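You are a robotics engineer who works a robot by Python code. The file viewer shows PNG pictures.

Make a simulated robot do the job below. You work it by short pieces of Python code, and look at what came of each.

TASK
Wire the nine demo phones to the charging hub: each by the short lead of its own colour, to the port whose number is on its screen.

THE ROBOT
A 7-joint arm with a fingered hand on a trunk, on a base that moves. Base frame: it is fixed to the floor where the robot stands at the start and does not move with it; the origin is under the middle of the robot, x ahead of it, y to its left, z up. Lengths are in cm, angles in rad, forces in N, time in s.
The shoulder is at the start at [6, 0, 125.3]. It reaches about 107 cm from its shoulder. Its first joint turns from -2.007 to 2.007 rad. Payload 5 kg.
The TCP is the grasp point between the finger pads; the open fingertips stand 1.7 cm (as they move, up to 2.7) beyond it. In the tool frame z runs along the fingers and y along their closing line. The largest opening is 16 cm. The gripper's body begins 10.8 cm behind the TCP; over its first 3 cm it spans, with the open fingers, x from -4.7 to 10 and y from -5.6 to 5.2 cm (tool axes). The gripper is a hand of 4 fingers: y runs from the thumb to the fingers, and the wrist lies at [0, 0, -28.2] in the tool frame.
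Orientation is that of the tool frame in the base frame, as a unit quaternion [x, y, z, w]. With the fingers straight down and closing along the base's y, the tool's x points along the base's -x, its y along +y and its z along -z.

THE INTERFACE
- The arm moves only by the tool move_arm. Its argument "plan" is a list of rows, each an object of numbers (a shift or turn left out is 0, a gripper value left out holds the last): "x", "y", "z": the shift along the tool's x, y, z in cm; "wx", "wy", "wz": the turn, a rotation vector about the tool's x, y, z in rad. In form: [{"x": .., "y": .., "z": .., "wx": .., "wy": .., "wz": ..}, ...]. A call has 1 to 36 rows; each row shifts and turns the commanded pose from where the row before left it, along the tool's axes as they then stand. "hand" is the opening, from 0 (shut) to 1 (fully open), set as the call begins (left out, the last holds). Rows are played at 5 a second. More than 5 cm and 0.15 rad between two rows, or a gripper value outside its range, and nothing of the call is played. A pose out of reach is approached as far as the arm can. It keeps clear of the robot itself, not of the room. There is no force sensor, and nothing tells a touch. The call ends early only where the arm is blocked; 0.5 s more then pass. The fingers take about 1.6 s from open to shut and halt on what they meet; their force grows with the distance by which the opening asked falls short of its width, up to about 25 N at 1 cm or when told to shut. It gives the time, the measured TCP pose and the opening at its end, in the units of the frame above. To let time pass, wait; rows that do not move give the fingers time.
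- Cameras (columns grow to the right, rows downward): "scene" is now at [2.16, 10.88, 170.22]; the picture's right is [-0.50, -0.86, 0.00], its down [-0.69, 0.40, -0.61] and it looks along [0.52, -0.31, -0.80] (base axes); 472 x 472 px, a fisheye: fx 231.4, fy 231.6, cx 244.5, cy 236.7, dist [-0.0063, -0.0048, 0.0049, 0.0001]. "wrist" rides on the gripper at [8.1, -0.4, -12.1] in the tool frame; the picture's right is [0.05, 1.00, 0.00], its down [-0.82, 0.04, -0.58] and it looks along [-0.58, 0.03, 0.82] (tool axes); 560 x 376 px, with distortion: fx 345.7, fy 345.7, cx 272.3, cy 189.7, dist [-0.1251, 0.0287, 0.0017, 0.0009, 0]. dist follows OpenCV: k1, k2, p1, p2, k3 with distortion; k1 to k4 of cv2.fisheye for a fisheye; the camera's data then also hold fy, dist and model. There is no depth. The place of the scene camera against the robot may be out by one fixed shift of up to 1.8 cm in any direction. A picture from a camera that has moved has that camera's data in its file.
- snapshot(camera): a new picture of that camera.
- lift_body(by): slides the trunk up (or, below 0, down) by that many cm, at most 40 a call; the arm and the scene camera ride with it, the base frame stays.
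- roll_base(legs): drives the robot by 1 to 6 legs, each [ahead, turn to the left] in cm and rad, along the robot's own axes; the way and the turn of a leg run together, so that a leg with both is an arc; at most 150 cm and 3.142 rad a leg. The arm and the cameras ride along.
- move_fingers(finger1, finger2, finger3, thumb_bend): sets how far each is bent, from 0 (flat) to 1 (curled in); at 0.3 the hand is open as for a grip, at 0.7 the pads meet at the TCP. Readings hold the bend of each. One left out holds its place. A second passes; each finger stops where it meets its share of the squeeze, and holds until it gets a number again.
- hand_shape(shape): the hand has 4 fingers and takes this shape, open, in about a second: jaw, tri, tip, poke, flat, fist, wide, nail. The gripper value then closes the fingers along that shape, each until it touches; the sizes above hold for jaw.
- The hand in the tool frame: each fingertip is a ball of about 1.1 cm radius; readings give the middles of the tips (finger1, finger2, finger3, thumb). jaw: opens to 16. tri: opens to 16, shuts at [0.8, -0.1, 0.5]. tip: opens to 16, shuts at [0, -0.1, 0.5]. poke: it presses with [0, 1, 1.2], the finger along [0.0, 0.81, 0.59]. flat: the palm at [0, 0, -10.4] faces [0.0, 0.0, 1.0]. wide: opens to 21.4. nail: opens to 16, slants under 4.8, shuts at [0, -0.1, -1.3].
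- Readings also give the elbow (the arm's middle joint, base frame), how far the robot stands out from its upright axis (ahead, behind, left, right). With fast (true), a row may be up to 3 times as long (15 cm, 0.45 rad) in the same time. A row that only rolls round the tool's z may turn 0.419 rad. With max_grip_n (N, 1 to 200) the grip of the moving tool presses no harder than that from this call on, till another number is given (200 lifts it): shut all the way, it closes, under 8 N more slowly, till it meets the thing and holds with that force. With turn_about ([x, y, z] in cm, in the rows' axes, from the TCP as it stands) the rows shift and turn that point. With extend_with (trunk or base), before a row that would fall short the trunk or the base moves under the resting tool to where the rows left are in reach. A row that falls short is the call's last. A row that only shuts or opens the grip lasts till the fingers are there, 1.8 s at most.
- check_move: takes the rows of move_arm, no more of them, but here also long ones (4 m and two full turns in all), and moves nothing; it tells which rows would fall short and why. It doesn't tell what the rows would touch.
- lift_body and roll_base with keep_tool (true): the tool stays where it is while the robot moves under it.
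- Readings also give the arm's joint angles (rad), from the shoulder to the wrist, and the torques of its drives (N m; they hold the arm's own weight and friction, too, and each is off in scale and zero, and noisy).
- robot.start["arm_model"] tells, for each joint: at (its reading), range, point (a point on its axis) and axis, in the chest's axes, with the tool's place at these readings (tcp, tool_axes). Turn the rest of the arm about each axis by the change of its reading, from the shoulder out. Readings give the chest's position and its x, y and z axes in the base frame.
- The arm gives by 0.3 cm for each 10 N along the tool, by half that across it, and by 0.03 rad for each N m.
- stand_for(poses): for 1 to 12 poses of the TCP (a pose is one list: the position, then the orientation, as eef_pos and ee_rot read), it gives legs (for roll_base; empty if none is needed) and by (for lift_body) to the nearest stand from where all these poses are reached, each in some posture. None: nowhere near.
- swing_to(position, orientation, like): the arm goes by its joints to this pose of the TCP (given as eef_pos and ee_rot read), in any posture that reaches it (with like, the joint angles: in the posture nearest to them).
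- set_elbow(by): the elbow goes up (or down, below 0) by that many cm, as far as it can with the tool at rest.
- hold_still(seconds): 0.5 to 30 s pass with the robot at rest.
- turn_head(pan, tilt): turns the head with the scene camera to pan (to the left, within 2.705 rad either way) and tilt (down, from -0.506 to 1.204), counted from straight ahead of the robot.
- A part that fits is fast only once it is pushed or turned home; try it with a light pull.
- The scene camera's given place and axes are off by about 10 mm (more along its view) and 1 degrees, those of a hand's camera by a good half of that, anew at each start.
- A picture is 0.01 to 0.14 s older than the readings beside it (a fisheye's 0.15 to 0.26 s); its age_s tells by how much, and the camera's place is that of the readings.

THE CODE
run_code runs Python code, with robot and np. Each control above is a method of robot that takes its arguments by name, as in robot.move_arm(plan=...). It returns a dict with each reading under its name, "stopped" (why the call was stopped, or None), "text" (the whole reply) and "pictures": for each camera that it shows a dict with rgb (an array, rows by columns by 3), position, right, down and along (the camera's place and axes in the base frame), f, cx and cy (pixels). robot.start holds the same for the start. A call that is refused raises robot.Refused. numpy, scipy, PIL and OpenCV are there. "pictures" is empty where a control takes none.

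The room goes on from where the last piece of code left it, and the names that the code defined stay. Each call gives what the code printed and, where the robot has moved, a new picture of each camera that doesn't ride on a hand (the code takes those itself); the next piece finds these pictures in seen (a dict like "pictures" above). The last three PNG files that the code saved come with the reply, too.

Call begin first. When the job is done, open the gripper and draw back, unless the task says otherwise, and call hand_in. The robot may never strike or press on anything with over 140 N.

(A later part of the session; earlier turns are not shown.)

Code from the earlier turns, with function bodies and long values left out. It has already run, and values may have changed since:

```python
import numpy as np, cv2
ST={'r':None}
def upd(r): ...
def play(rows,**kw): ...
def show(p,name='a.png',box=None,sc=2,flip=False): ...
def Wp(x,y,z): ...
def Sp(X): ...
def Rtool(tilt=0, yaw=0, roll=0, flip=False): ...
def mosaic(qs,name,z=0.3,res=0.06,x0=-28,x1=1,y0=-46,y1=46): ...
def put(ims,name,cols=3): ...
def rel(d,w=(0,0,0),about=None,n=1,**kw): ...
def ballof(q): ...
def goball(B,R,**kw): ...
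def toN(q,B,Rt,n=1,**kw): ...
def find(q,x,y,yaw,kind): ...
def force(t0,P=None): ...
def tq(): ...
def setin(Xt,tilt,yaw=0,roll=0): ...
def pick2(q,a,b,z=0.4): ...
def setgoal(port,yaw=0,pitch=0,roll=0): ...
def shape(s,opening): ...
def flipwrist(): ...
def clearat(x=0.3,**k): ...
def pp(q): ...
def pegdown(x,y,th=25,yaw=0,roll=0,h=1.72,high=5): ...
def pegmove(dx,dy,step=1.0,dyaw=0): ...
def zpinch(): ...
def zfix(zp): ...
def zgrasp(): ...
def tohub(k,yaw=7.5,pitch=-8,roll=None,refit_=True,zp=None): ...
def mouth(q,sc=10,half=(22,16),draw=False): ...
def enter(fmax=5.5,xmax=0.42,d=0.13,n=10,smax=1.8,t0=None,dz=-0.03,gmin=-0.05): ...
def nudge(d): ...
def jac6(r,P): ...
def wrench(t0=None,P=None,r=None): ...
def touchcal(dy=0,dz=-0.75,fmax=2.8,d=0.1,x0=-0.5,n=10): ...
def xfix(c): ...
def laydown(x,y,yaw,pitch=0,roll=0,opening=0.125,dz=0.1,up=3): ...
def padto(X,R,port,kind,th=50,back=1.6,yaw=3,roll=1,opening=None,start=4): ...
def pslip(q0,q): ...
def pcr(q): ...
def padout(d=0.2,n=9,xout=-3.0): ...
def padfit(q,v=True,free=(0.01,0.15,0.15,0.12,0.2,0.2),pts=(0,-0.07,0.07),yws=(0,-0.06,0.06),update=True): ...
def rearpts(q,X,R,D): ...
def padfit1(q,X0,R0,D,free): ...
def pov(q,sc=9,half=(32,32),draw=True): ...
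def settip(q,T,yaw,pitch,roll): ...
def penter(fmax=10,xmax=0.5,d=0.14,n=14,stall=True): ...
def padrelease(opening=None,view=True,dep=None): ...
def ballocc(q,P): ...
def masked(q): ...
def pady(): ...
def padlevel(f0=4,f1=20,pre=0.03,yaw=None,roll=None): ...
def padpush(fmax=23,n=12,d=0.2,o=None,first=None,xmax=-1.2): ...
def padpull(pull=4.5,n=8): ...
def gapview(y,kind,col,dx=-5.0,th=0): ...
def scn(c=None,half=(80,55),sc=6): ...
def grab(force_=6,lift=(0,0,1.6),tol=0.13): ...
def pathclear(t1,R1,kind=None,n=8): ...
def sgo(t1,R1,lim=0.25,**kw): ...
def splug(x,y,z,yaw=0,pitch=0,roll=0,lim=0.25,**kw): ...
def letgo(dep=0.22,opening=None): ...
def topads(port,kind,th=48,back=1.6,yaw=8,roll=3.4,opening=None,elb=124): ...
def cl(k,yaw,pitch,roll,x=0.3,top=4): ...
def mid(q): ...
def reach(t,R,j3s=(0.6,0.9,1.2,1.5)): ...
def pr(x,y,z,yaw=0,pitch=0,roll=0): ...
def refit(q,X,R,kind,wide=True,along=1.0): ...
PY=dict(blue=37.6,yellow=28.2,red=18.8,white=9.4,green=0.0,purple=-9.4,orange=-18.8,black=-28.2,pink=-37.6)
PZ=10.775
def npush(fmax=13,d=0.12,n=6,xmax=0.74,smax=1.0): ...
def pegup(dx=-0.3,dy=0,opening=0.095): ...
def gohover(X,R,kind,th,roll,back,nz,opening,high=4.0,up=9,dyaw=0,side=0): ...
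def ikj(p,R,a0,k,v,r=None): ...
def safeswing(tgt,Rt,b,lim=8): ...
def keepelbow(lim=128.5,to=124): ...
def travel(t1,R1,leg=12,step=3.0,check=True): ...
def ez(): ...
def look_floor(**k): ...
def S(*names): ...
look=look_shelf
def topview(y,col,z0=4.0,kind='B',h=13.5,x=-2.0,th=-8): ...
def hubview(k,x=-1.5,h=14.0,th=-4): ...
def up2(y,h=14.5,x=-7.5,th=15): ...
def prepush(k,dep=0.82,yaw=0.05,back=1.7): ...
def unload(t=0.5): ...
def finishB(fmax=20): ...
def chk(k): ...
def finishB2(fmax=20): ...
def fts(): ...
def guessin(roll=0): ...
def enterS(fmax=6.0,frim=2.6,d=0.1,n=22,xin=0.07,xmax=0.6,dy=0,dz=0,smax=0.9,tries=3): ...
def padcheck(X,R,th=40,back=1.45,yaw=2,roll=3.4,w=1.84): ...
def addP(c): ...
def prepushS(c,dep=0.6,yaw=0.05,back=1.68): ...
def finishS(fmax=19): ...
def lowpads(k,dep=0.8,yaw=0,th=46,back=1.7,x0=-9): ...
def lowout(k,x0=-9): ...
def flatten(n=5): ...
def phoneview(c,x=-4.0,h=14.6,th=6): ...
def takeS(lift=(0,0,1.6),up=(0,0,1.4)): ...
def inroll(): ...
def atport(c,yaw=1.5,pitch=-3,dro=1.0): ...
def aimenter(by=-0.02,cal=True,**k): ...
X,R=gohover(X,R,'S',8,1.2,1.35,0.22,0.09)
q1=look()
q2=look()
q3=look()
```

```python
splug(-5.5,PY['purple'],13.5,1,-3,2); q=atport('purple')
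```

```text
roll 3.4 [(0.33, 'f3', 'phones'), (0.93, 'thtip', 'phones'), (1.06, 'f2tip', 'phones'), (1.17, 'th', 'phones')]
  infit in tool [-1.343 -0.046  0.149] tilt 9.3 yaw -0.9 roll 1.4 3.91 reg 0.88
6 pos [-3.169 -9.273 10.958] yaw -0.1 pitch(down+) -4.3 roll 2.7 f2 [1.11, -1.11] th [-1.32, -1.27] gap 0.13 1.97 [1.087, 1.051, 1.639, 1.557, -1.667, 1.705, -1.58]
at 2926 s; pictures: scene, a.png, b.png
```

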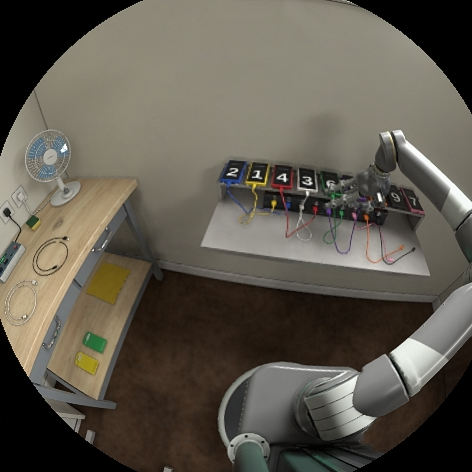

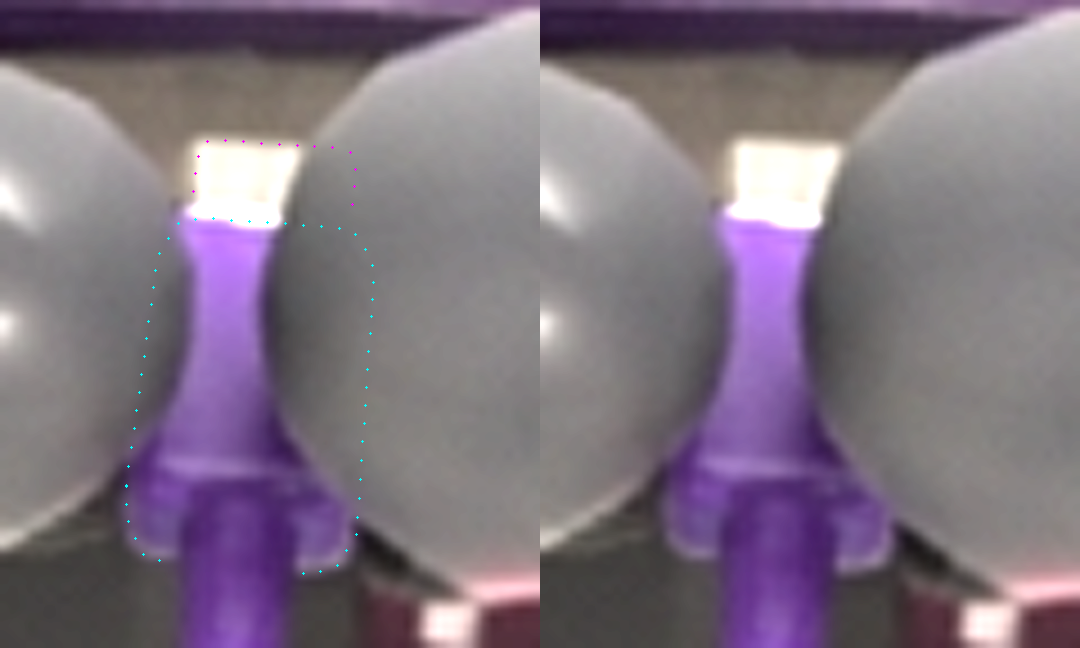

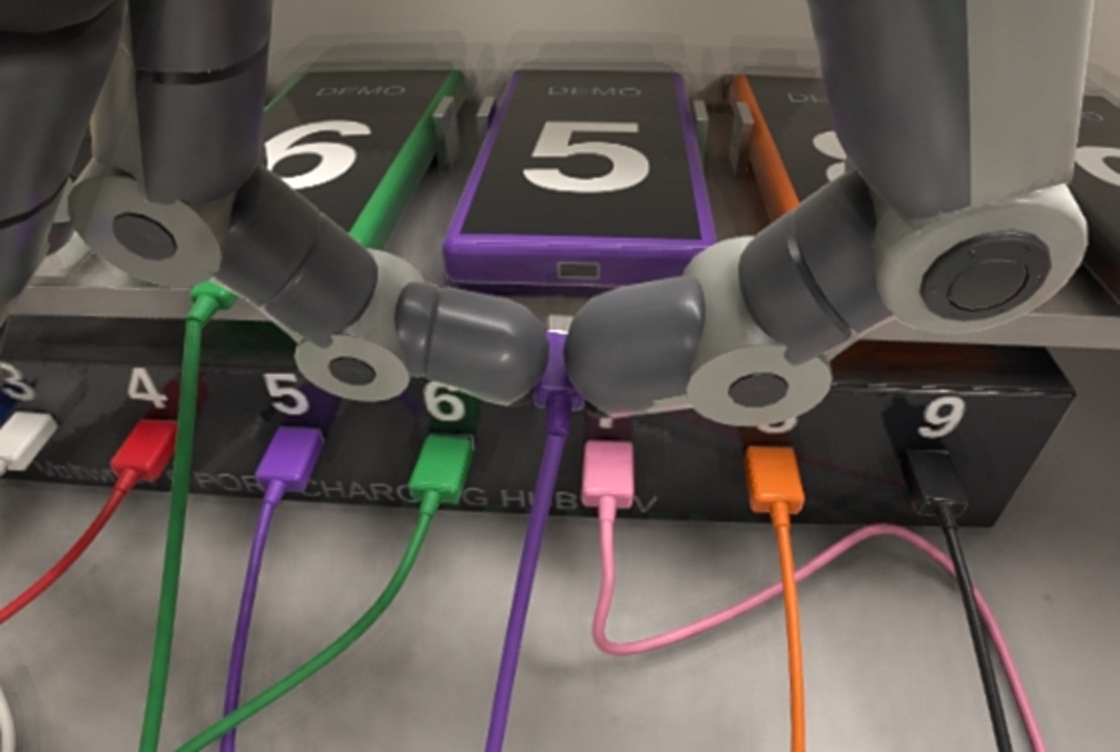

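```python
setin([-1.34,-0.035,0.14],9.8,-0.2,1.8); setgoal((PY['purple'],PZ),1.5,-3,inroll()+1); r_=aimenter(); print(r_)
```

```text
touch lm 8 tip [ -0.545 -10.649  10.638] corner -0.527 F [ 0.3 -0.  -0.8] f3 0.69
 touch lm 8 tip [ -0.448 -10.634  10.642] corner -0.429 F [ 0.3 -0.  -1.1] f3 0.67
 touch lm 8 tip [ -0.394 -10.535  10.666] corner -0.375 F [ 0.2 -0.6  0.2] f3 0.67
 touch lm 8 tip [ -0.275 -10.527  10.664] corner -0.256 F [ 0.3 -0.1 -0.8] f3 0.65
 touch lm 8 tip [ -0.175 -10.51   10.647] corner -0.156 F [ 0.2 -0.1 -0.9] f3 0.62
 touch lm 8 tip [ -0.079 -10.487  10.636] corner -0.061 F [ 0.2 -0.1 -0.8] f3 0.6
 touch lm 9 tip [  0.025 -10.468  10.613] corner 0.044 F [ 0.5 -0.2 -0.4] f3 0.57
 touch lm 8 tip [  0.03  -10.475  10.606] corner 0.049 F [ 3.4  0.2 -0.6] f3 0.56
  xfix in tool [-1.3   -0.037  0.092] tilt 9.8 yaw -0.2 roll 1.8 zp -0.13
  servo 0 lm 10 tip [-0.878 -9.461 10.823] rot [-0.   0.1  0.1]
  servo 1 lm 10 tip [-0.401 -9.445 10.738] rot [-0.1 -0.   0.1]
  servo 2 lm 10 tip [-0.148 -9.455 10.787] rot [-0.1 -0.1  0.1]
  servo 3 lm 10 tip [-0.379 -9.42  10.787] rot [-0.1 -0.1  0.1]
 enter lm 10 tip [-0.18  -9.432 10.785] F [-0.2  0.1 -0.2] slip [-0.   0.2  1. ] f3 0.7 gap 0.13
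 enter lm 11 tip [-0.097 -9.414 10.873] F [0.1 0.2 0.1] slip [-0.4 -0.   0.9] f3 0.79 gap 0.28
 enter lm 12 tip [ 0.001 -9.409 10.802] F [-0.1  0.1  0.8] slip [9. 9. 0.] f3 0.72 gap -0.43
slip
slip
at 2939 s; pictures: scene, a.png, b.png
```

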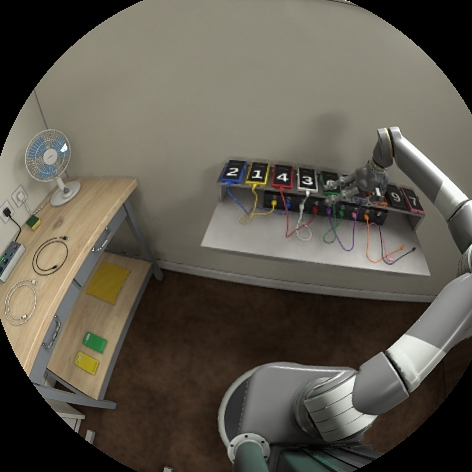

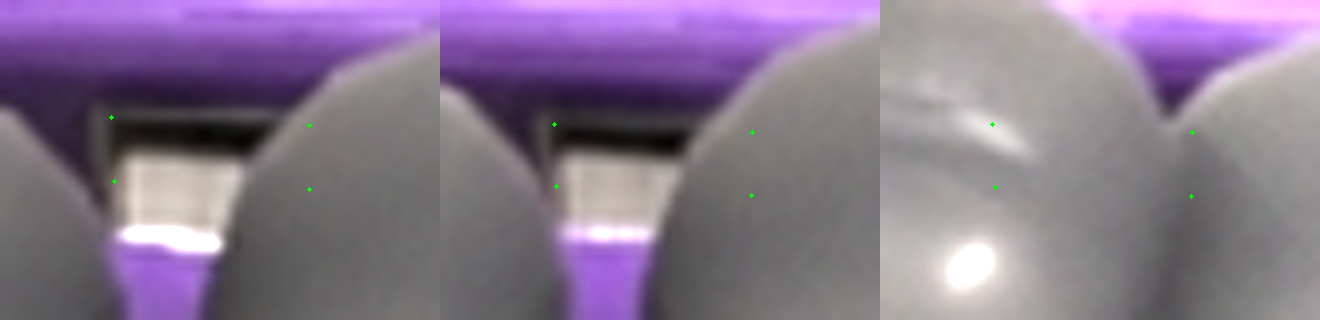

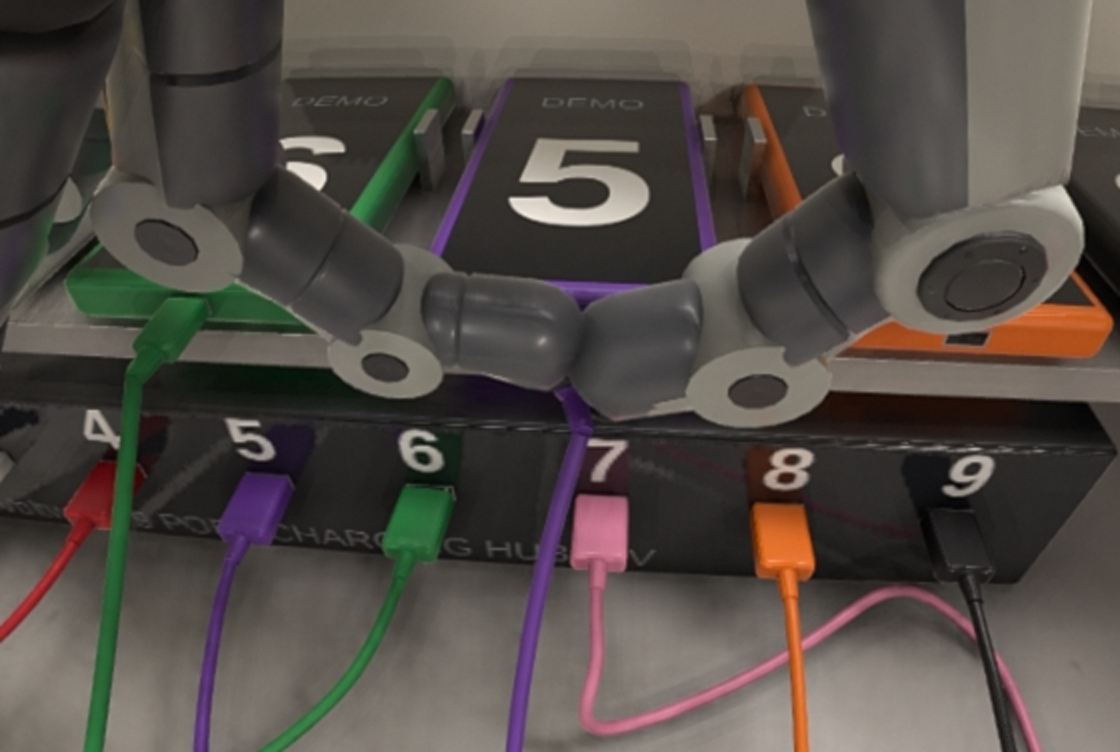

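```python
q=look(); print(fts(), ST['r']['fingertips'], ST['r'].get('opening'))
im=np.ascontiguousarray(q['rgb'][::-1,::-1]); import cv2
c=im[130:260,220:350]; c=cv2.resize(c,None,fx=8,fy=8,interpolation=cv2.INTER_CUBIC); c=(255*(c/255.)**0.6).astype(np.uint8)
put([c],'a.png')
s=robot.snapshot(camera='scene')['pictures']['scene']['rgb']
put([cv2.resize(s[140:260,310:430],None,fx=8,fy=8,interpolation=cv2.INTER_CUBIC)],'b.png')
```

```text
f2 [0.38, -1.73] th [-1.49, -0.98] gap -0.43 [[3.01, 12.49, -1.53], [-0.03, 0.38, -1.73], [-3.0, 12.8, -1.84], [0.01, -1.49, -0.98]] None
at 2939 s; pictures: a.png, b.png
```

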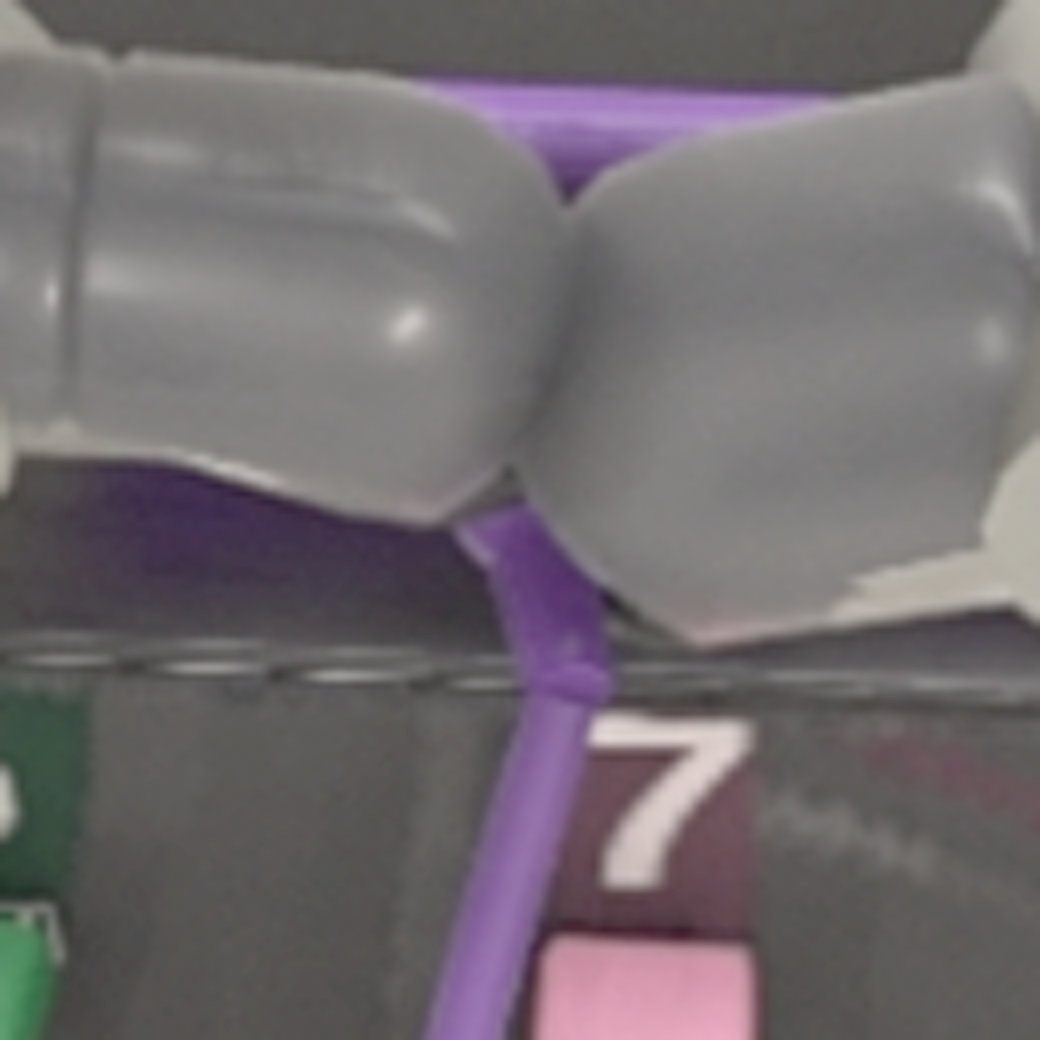

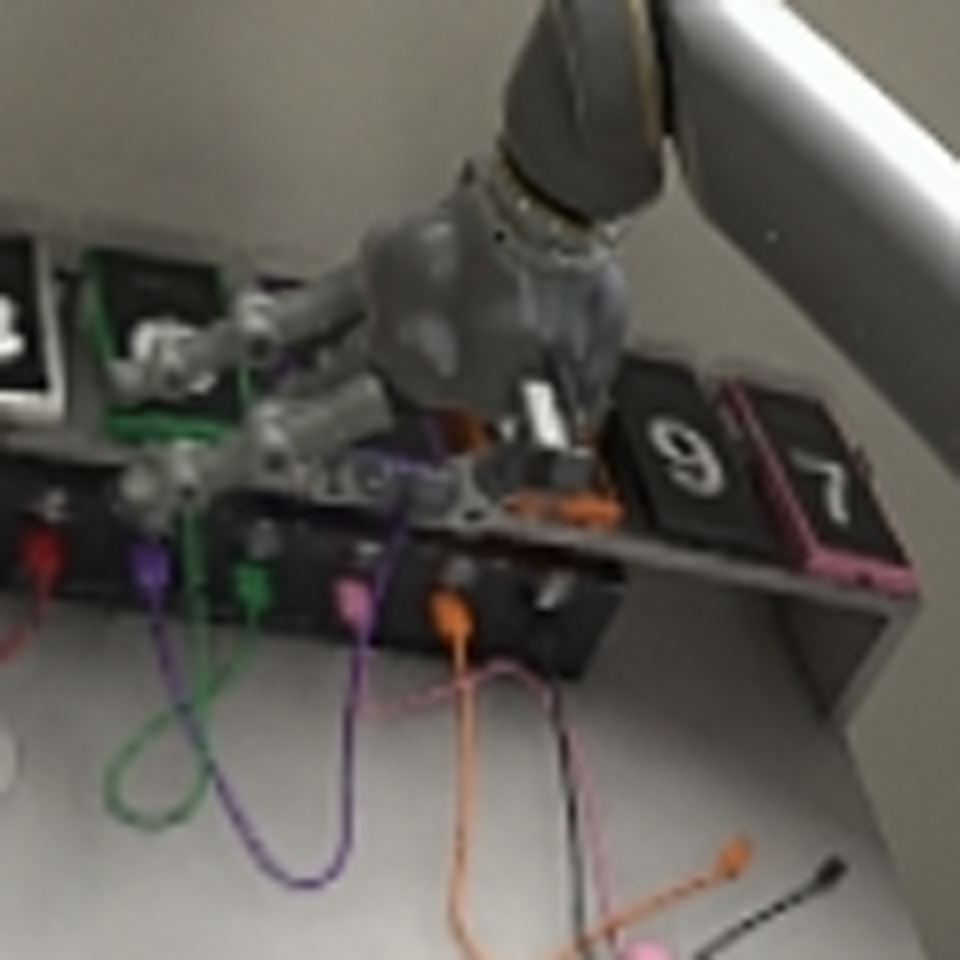

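```python
rel((-1.0,0,0),n=2); q1=look(); print(fts())
rel((-3.0,0,0.3),n=4); q=look(); print(fts())
def zoom(q,r0=130,r1=260,c0=220,c1=350,s=6,g=0.7):
    im=np.ascontiguousarray(q['rgb'][::-1,::-1]); c=cv2.resize(im[r0:r1,c0:c1],None,fx=s,fy=s,interpolation=cv2.INTER_CUBIC); return (255*(c/255.)**g).astype(np.uint8)
put([zoom(q1),zoom(q)],'a.png'); show(q,'b.png',flip=True)
```

```text
f2 [0.38, -1.73] th [-1.49, -0.98] gap -0.43
f2 [0.38, -1.73] th [-1.49, -0.98] gap -0.43
at 2941 s; pictures: scene, a.png, b.png
```

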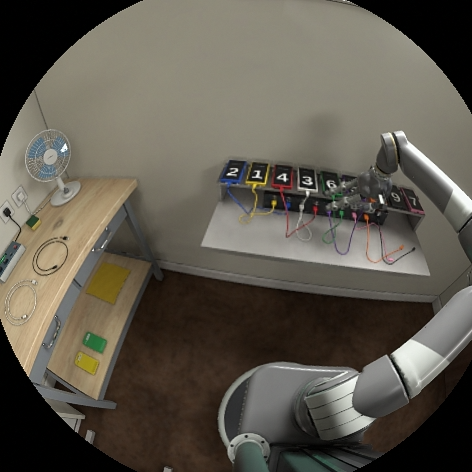

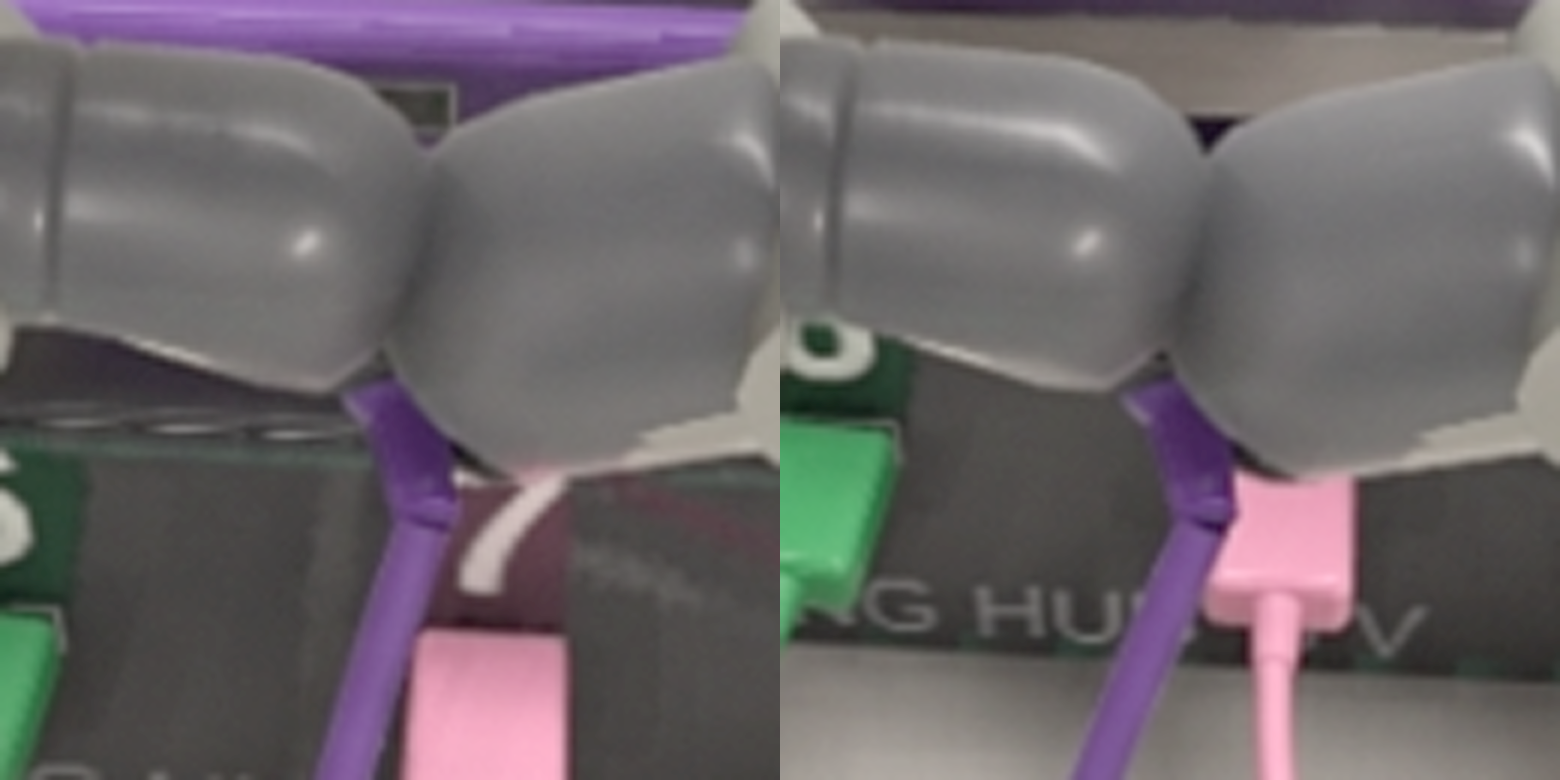

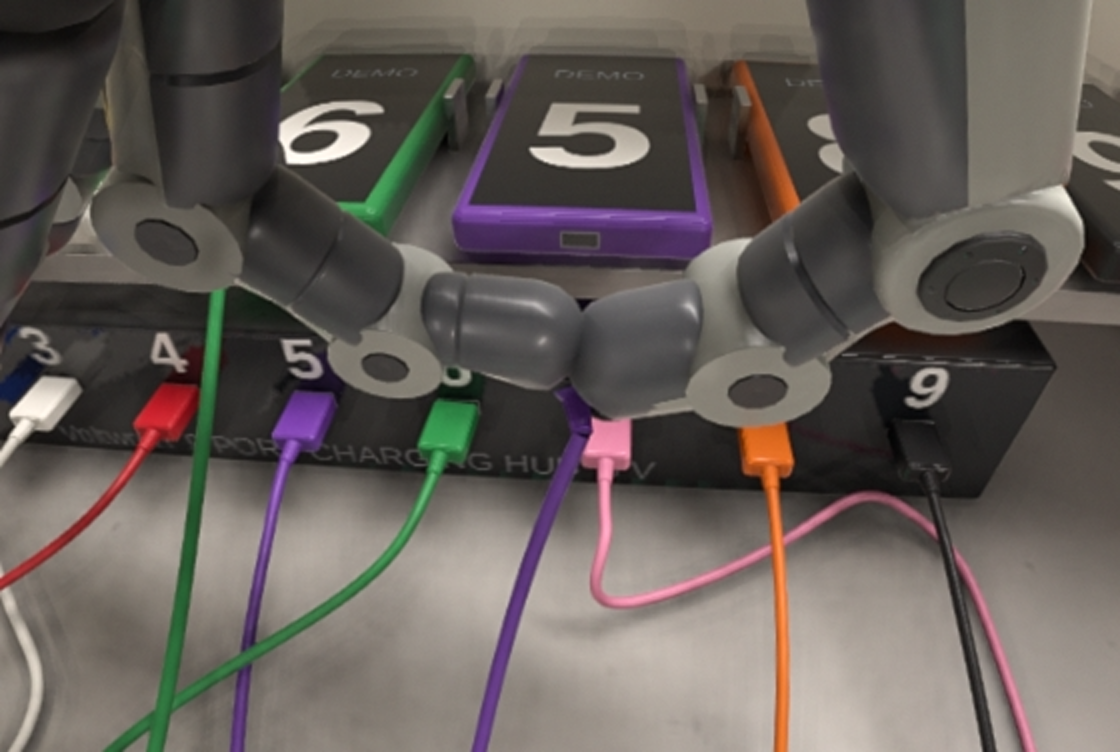

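```python
goball(Wp(-9,-9,13.5),Rtool(np.radians(8),np.radians(2),np.radians(2)))
goball(Wp(-13.5,-8.8,11),Rtool(np.radians(8),np.radians(6),np.radians(3)))
goball(Wp(-13.5,-8.8,5),Rtool(np.radians(8),np.radians(8),np.radians(3))); q=look(); print(fts()); show(q,'b.png',flip=True)
```

```text
f2 [0.38, -1.73] th [-1.4, -1.2] gap -0.52
at 2943 s; pictures: scene, b.png
```

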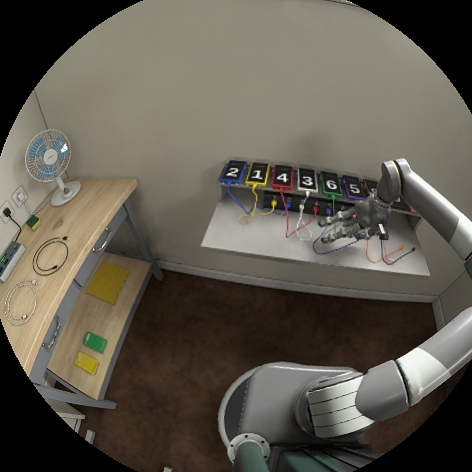

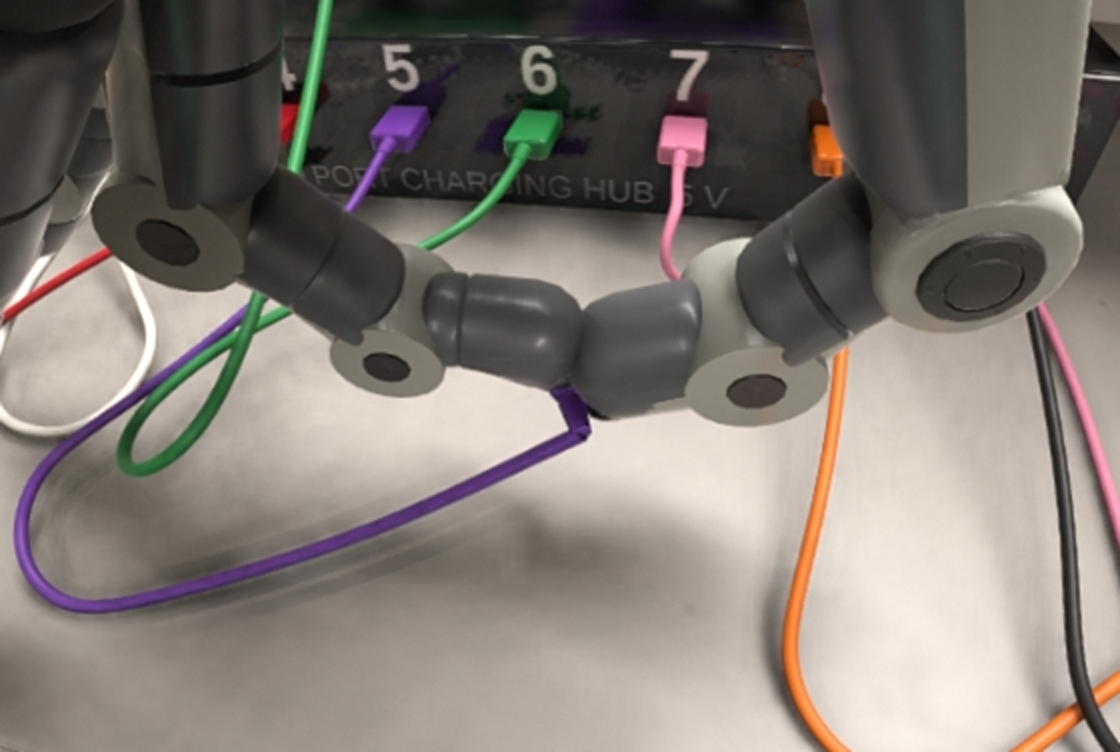

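```python
Rt=Rtool(np.radians(8),np.radians(8),np.radians(2.5))
goball(Wp(-13.5,-8.8,2),Rt); t0=tq(); q=look(); print(Sp(ballof(q)[0]))
toN(q,Wp(-13.5,-8.8,0.85),Rt,n=2); q=look(); print(Sp(ballof(q)[0]),force(t0))
play([{}],hand=0.09,max_grip_n=200); q1=look()
rel((0,0,1.2),n=2); rel((0,0,4),n=2); shape('nail',0.09); q=look(); print(ST['r']['fingertips'])
put([zoom(q1)],'a.png'); show(q,'b.png',flip=True)
```

```text
[-13.639  -8.965   2.002]
[-13.517  -8.766   0.821] [ 0.385  0.146 -0.949]
[[3.02, 12.37, -1.52], [-0.09, 1.65, -1.2], [-3.01, 12.5, -1.47], [0.02, -1.94, -1.28]]
at 2948 s; pictures: scene, a.png, b.png
```

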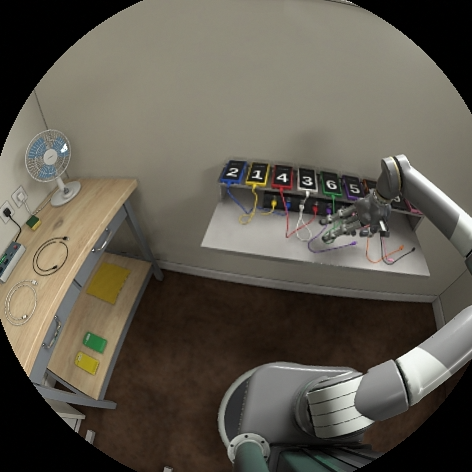

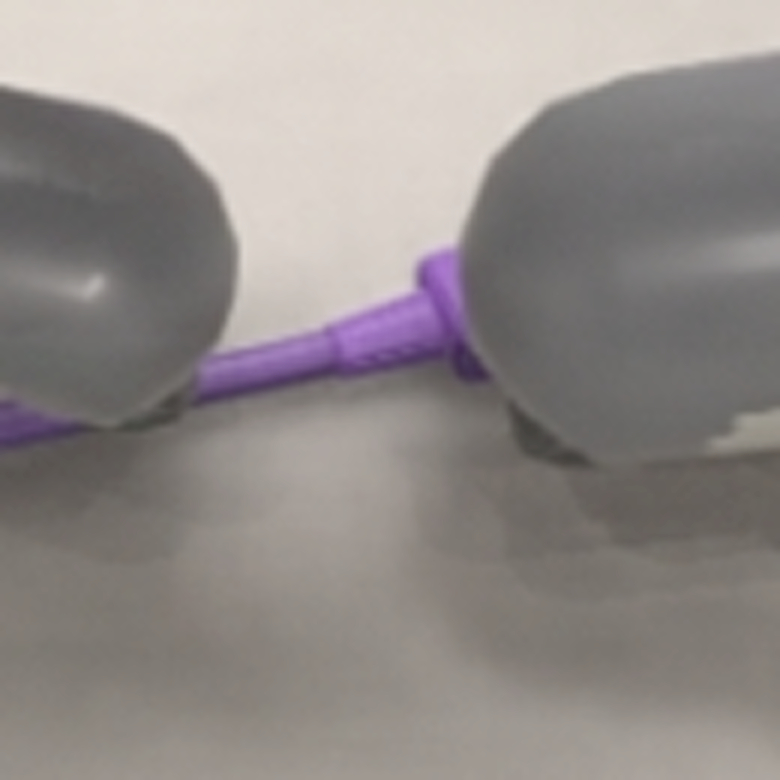

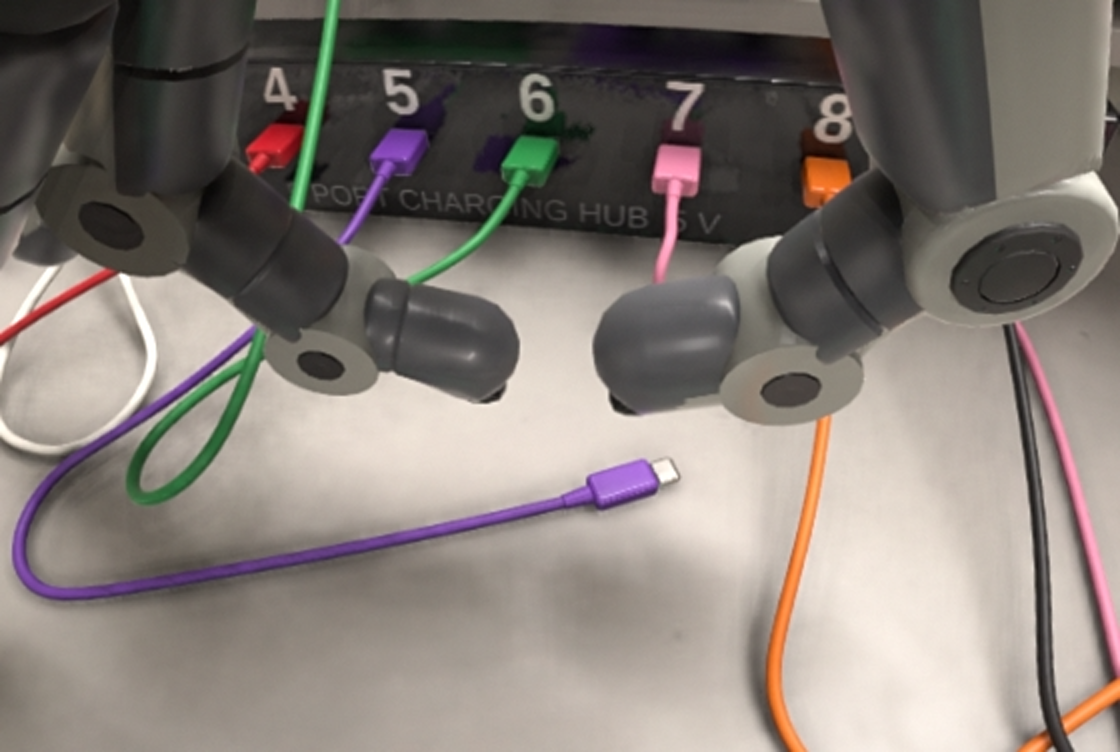

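```python
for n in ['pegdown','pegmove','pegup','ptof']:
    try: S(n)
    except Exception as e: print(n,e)
x,y,yaw=pick2(q,(592,487),(655,472),z=0.55); print(x,y,yaw)
X,R=find(q,x,y,yaw,'S')
mosaic([q],'a.png',res=0.035,x0=-25,x1=1,y0=-22,y1=10)
```

```text
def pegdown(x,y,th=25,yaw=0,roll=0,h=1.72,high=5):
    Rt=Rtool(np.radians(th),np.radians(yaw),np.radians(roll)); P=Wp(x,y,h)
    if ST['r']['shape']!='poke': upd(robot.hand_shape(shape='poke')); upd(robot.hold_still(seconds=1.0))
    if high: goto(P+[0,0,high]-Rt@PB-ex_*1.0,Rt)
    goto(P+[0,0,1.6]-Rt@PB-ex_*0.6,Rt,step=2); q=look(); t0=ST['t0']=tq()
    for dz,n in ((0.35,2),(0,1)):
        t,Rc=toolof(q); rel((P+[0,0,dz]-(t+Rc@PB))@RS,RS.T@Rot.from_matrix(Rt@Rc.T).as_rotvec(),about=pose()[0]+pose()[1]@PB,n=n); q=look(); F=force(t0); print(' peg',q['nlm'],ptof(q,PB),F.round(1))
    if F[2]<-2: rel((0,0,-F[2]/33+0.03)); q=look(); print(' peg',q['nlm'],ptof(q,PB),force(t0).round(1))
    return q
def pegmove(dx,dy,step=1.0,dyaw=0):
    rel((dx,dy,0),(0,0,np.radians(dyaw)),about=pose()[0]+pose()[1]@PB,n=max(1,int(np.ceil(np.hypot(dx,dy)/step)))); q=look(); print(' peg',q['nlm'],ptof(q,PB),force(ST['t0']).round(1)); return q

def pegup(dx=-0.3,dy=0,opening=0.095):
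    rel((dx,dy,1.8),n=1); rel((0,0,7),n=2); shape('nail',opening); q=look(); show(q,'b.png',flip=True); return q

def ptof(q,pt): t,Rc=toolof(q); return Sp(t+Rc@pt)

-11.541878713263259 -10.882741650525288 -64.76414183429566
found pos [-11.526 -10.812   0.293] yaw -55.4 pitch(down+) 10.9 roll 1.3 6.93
at 2948 s; pictures: a.png
```

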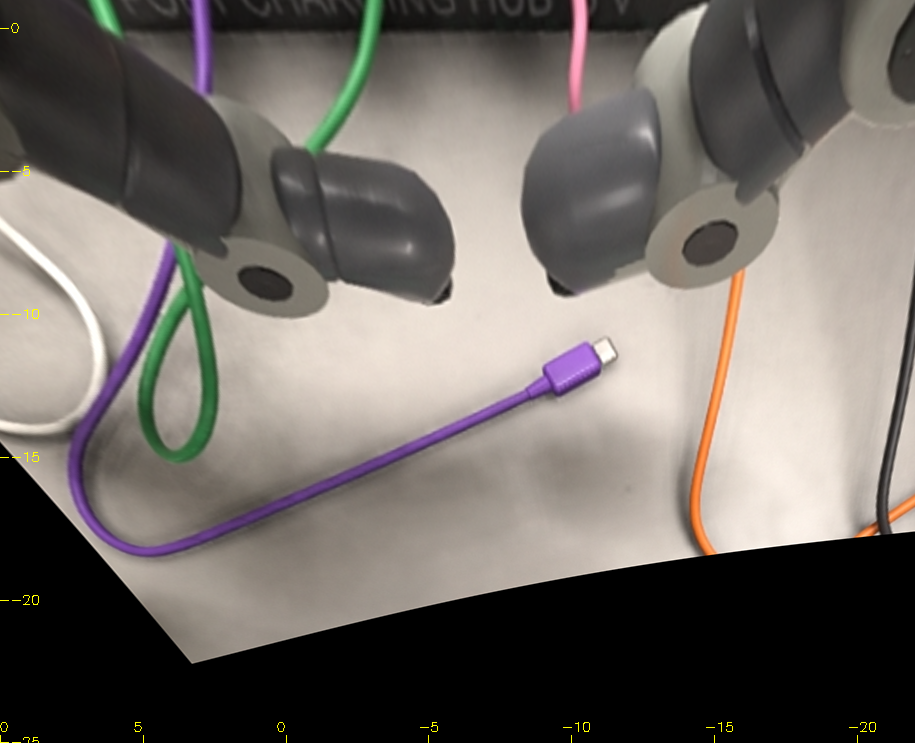

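```python
rel((0,0,4),n=2)
q=pegdown(-11.0,-6.9,th=20,yaw=0,h=1.64,high=4); show(q,'a.png',flip=True)
q=pegmove(-2.3,-0.95,step=0.6); show(q,'b.png',flip=True)
```

```text
peg 5 [-11.019  -6.968   2.045] [-0.  -0.2  0.6]
 peg 6 [-11.044  -6.889   1.647] [-0.6 -0.2  1.3]
 peg 3 [-13.369  -7.851   1.737] [-0.5 -0.2  0.4]
at 2957 s; pictures: scene, a.png, b.png
```

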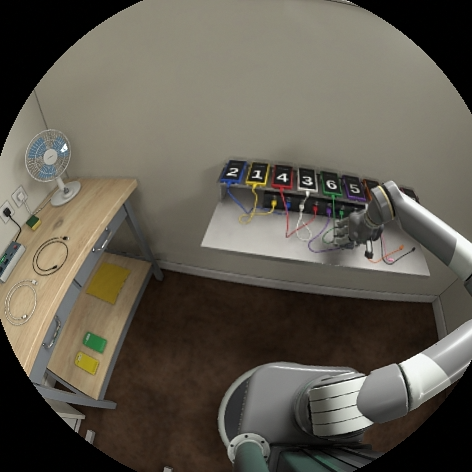

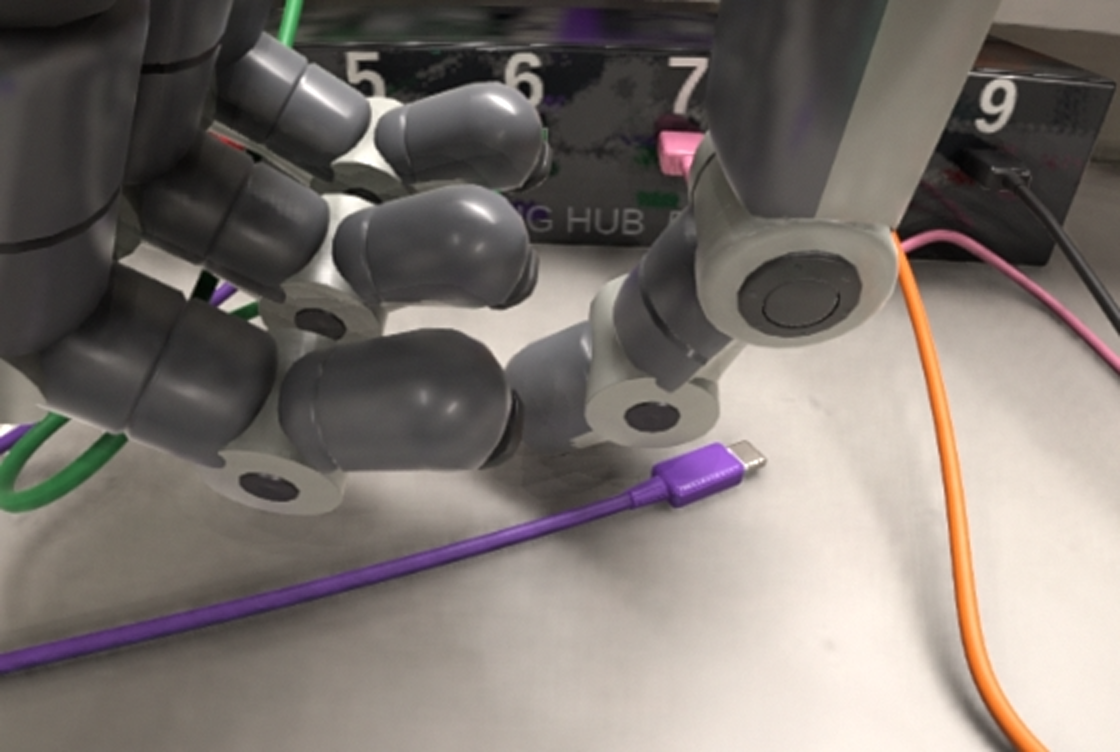

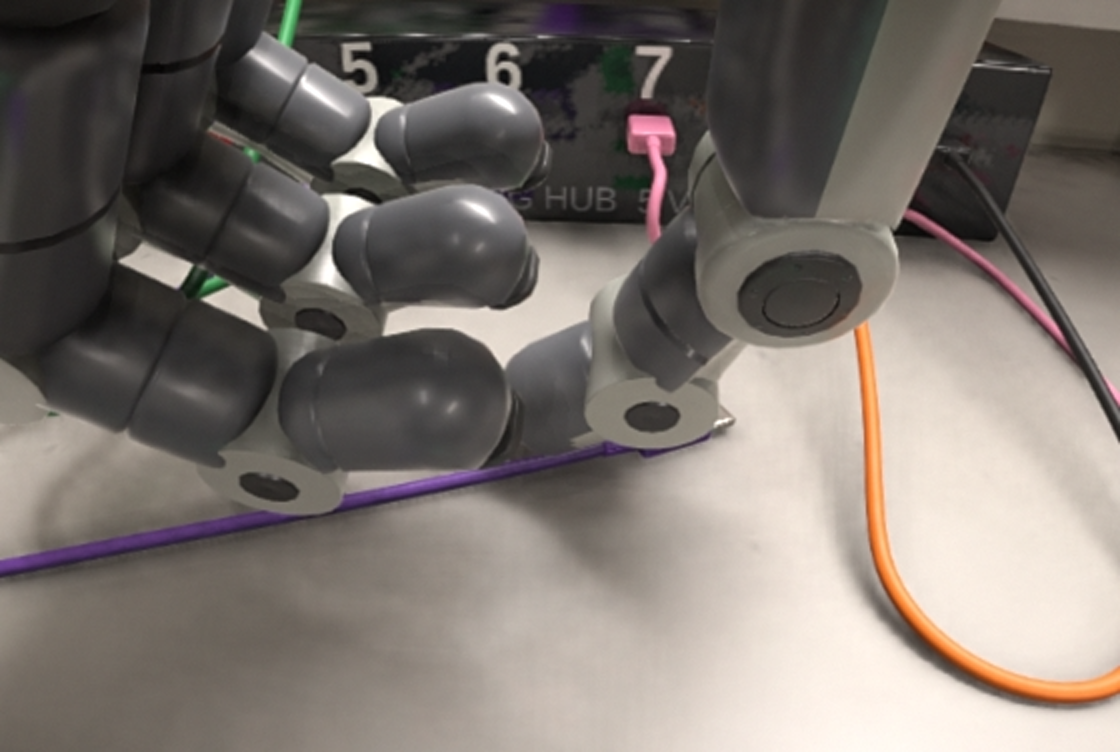

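```python
rel((0,0,-0.12)); q=pegmove(-1.4,-0.6,step=0.6); show(q,'a.png',flip=True)
q=pegmove(-1.2,-0.5,step=0.6); show(q,'b.png',flip=True)
```

```text
peg 1 [-14.747  -8.283   1.589] [-0.4  0.9 -3.7]
 peg 3 [-16.062  -8.771   1.58 ] [-1.6 -0.6 -3.8]
at 2959 s; pictures: scene, a.png, b.png
```

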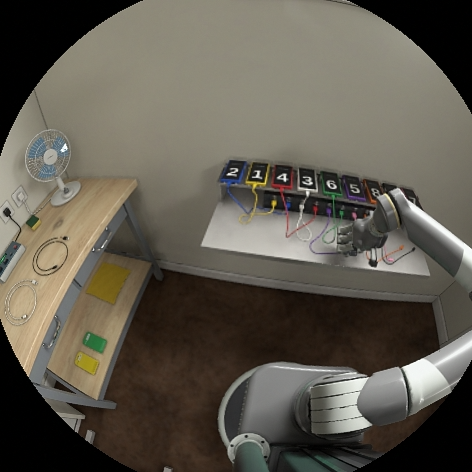

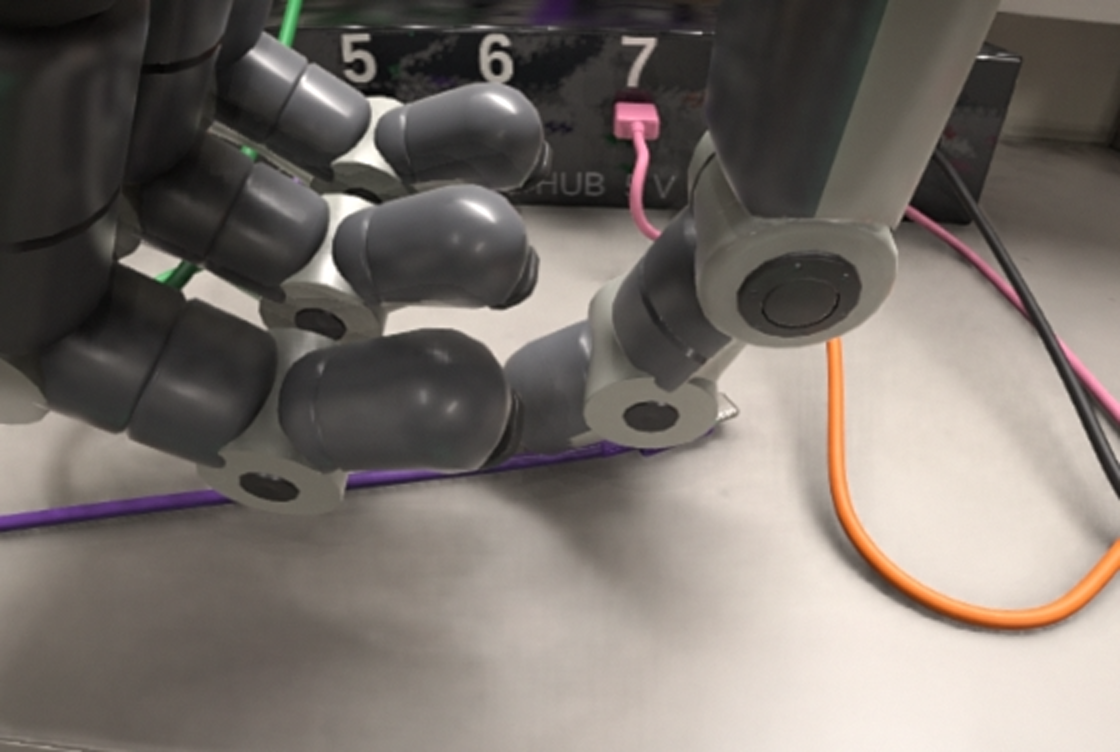

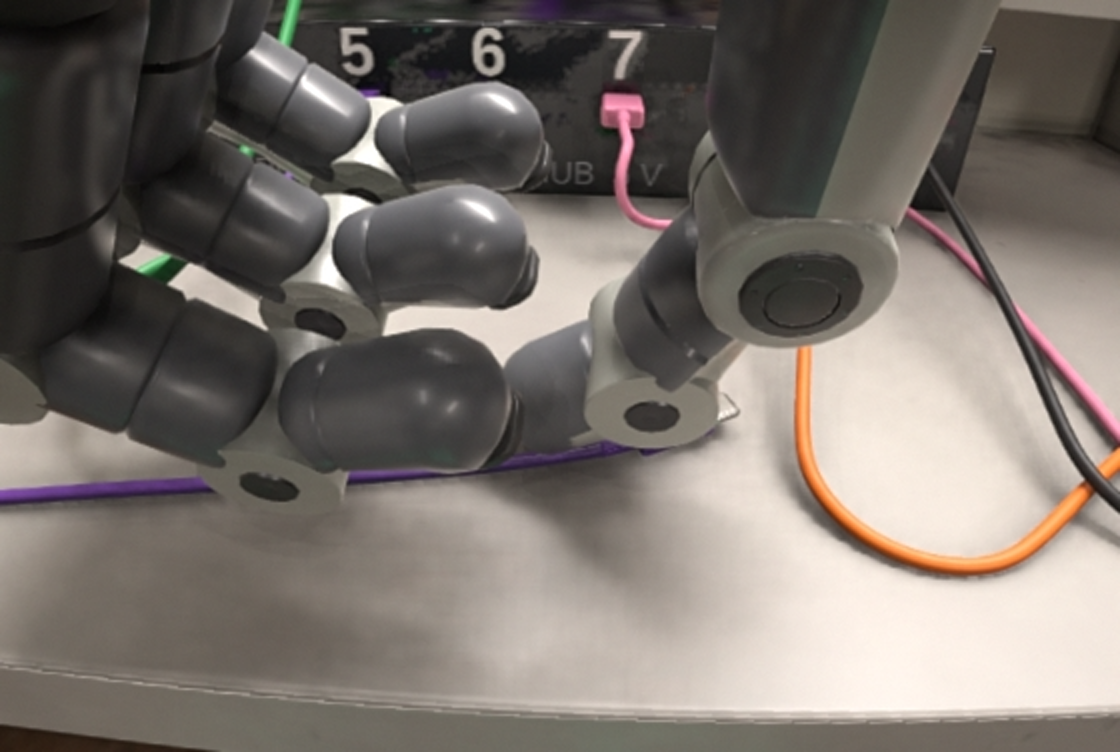

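```python
rel((0,0,0.05)); q=pegmove(-1.7,-0.3,step=0.6)
rel((0.5,0,0.3)); q=pegup(dx=0.3)
goball(Wp(-16,-8,14),Rtool(-0.05,0,0)); upd(robot.hand_shape(shape='wide')); q=look(); mosaic([q],'a.png',res=0.035,x0=-25,x1=1,y0=-24,y1=10); show(q,'b.png',flip=True)
```

```text
peg 3 [-17.675  -9.197   1.657] [ 0.8  0.5 -5.4]
at 2970 s; pictures: scene, a.png, b.png
```

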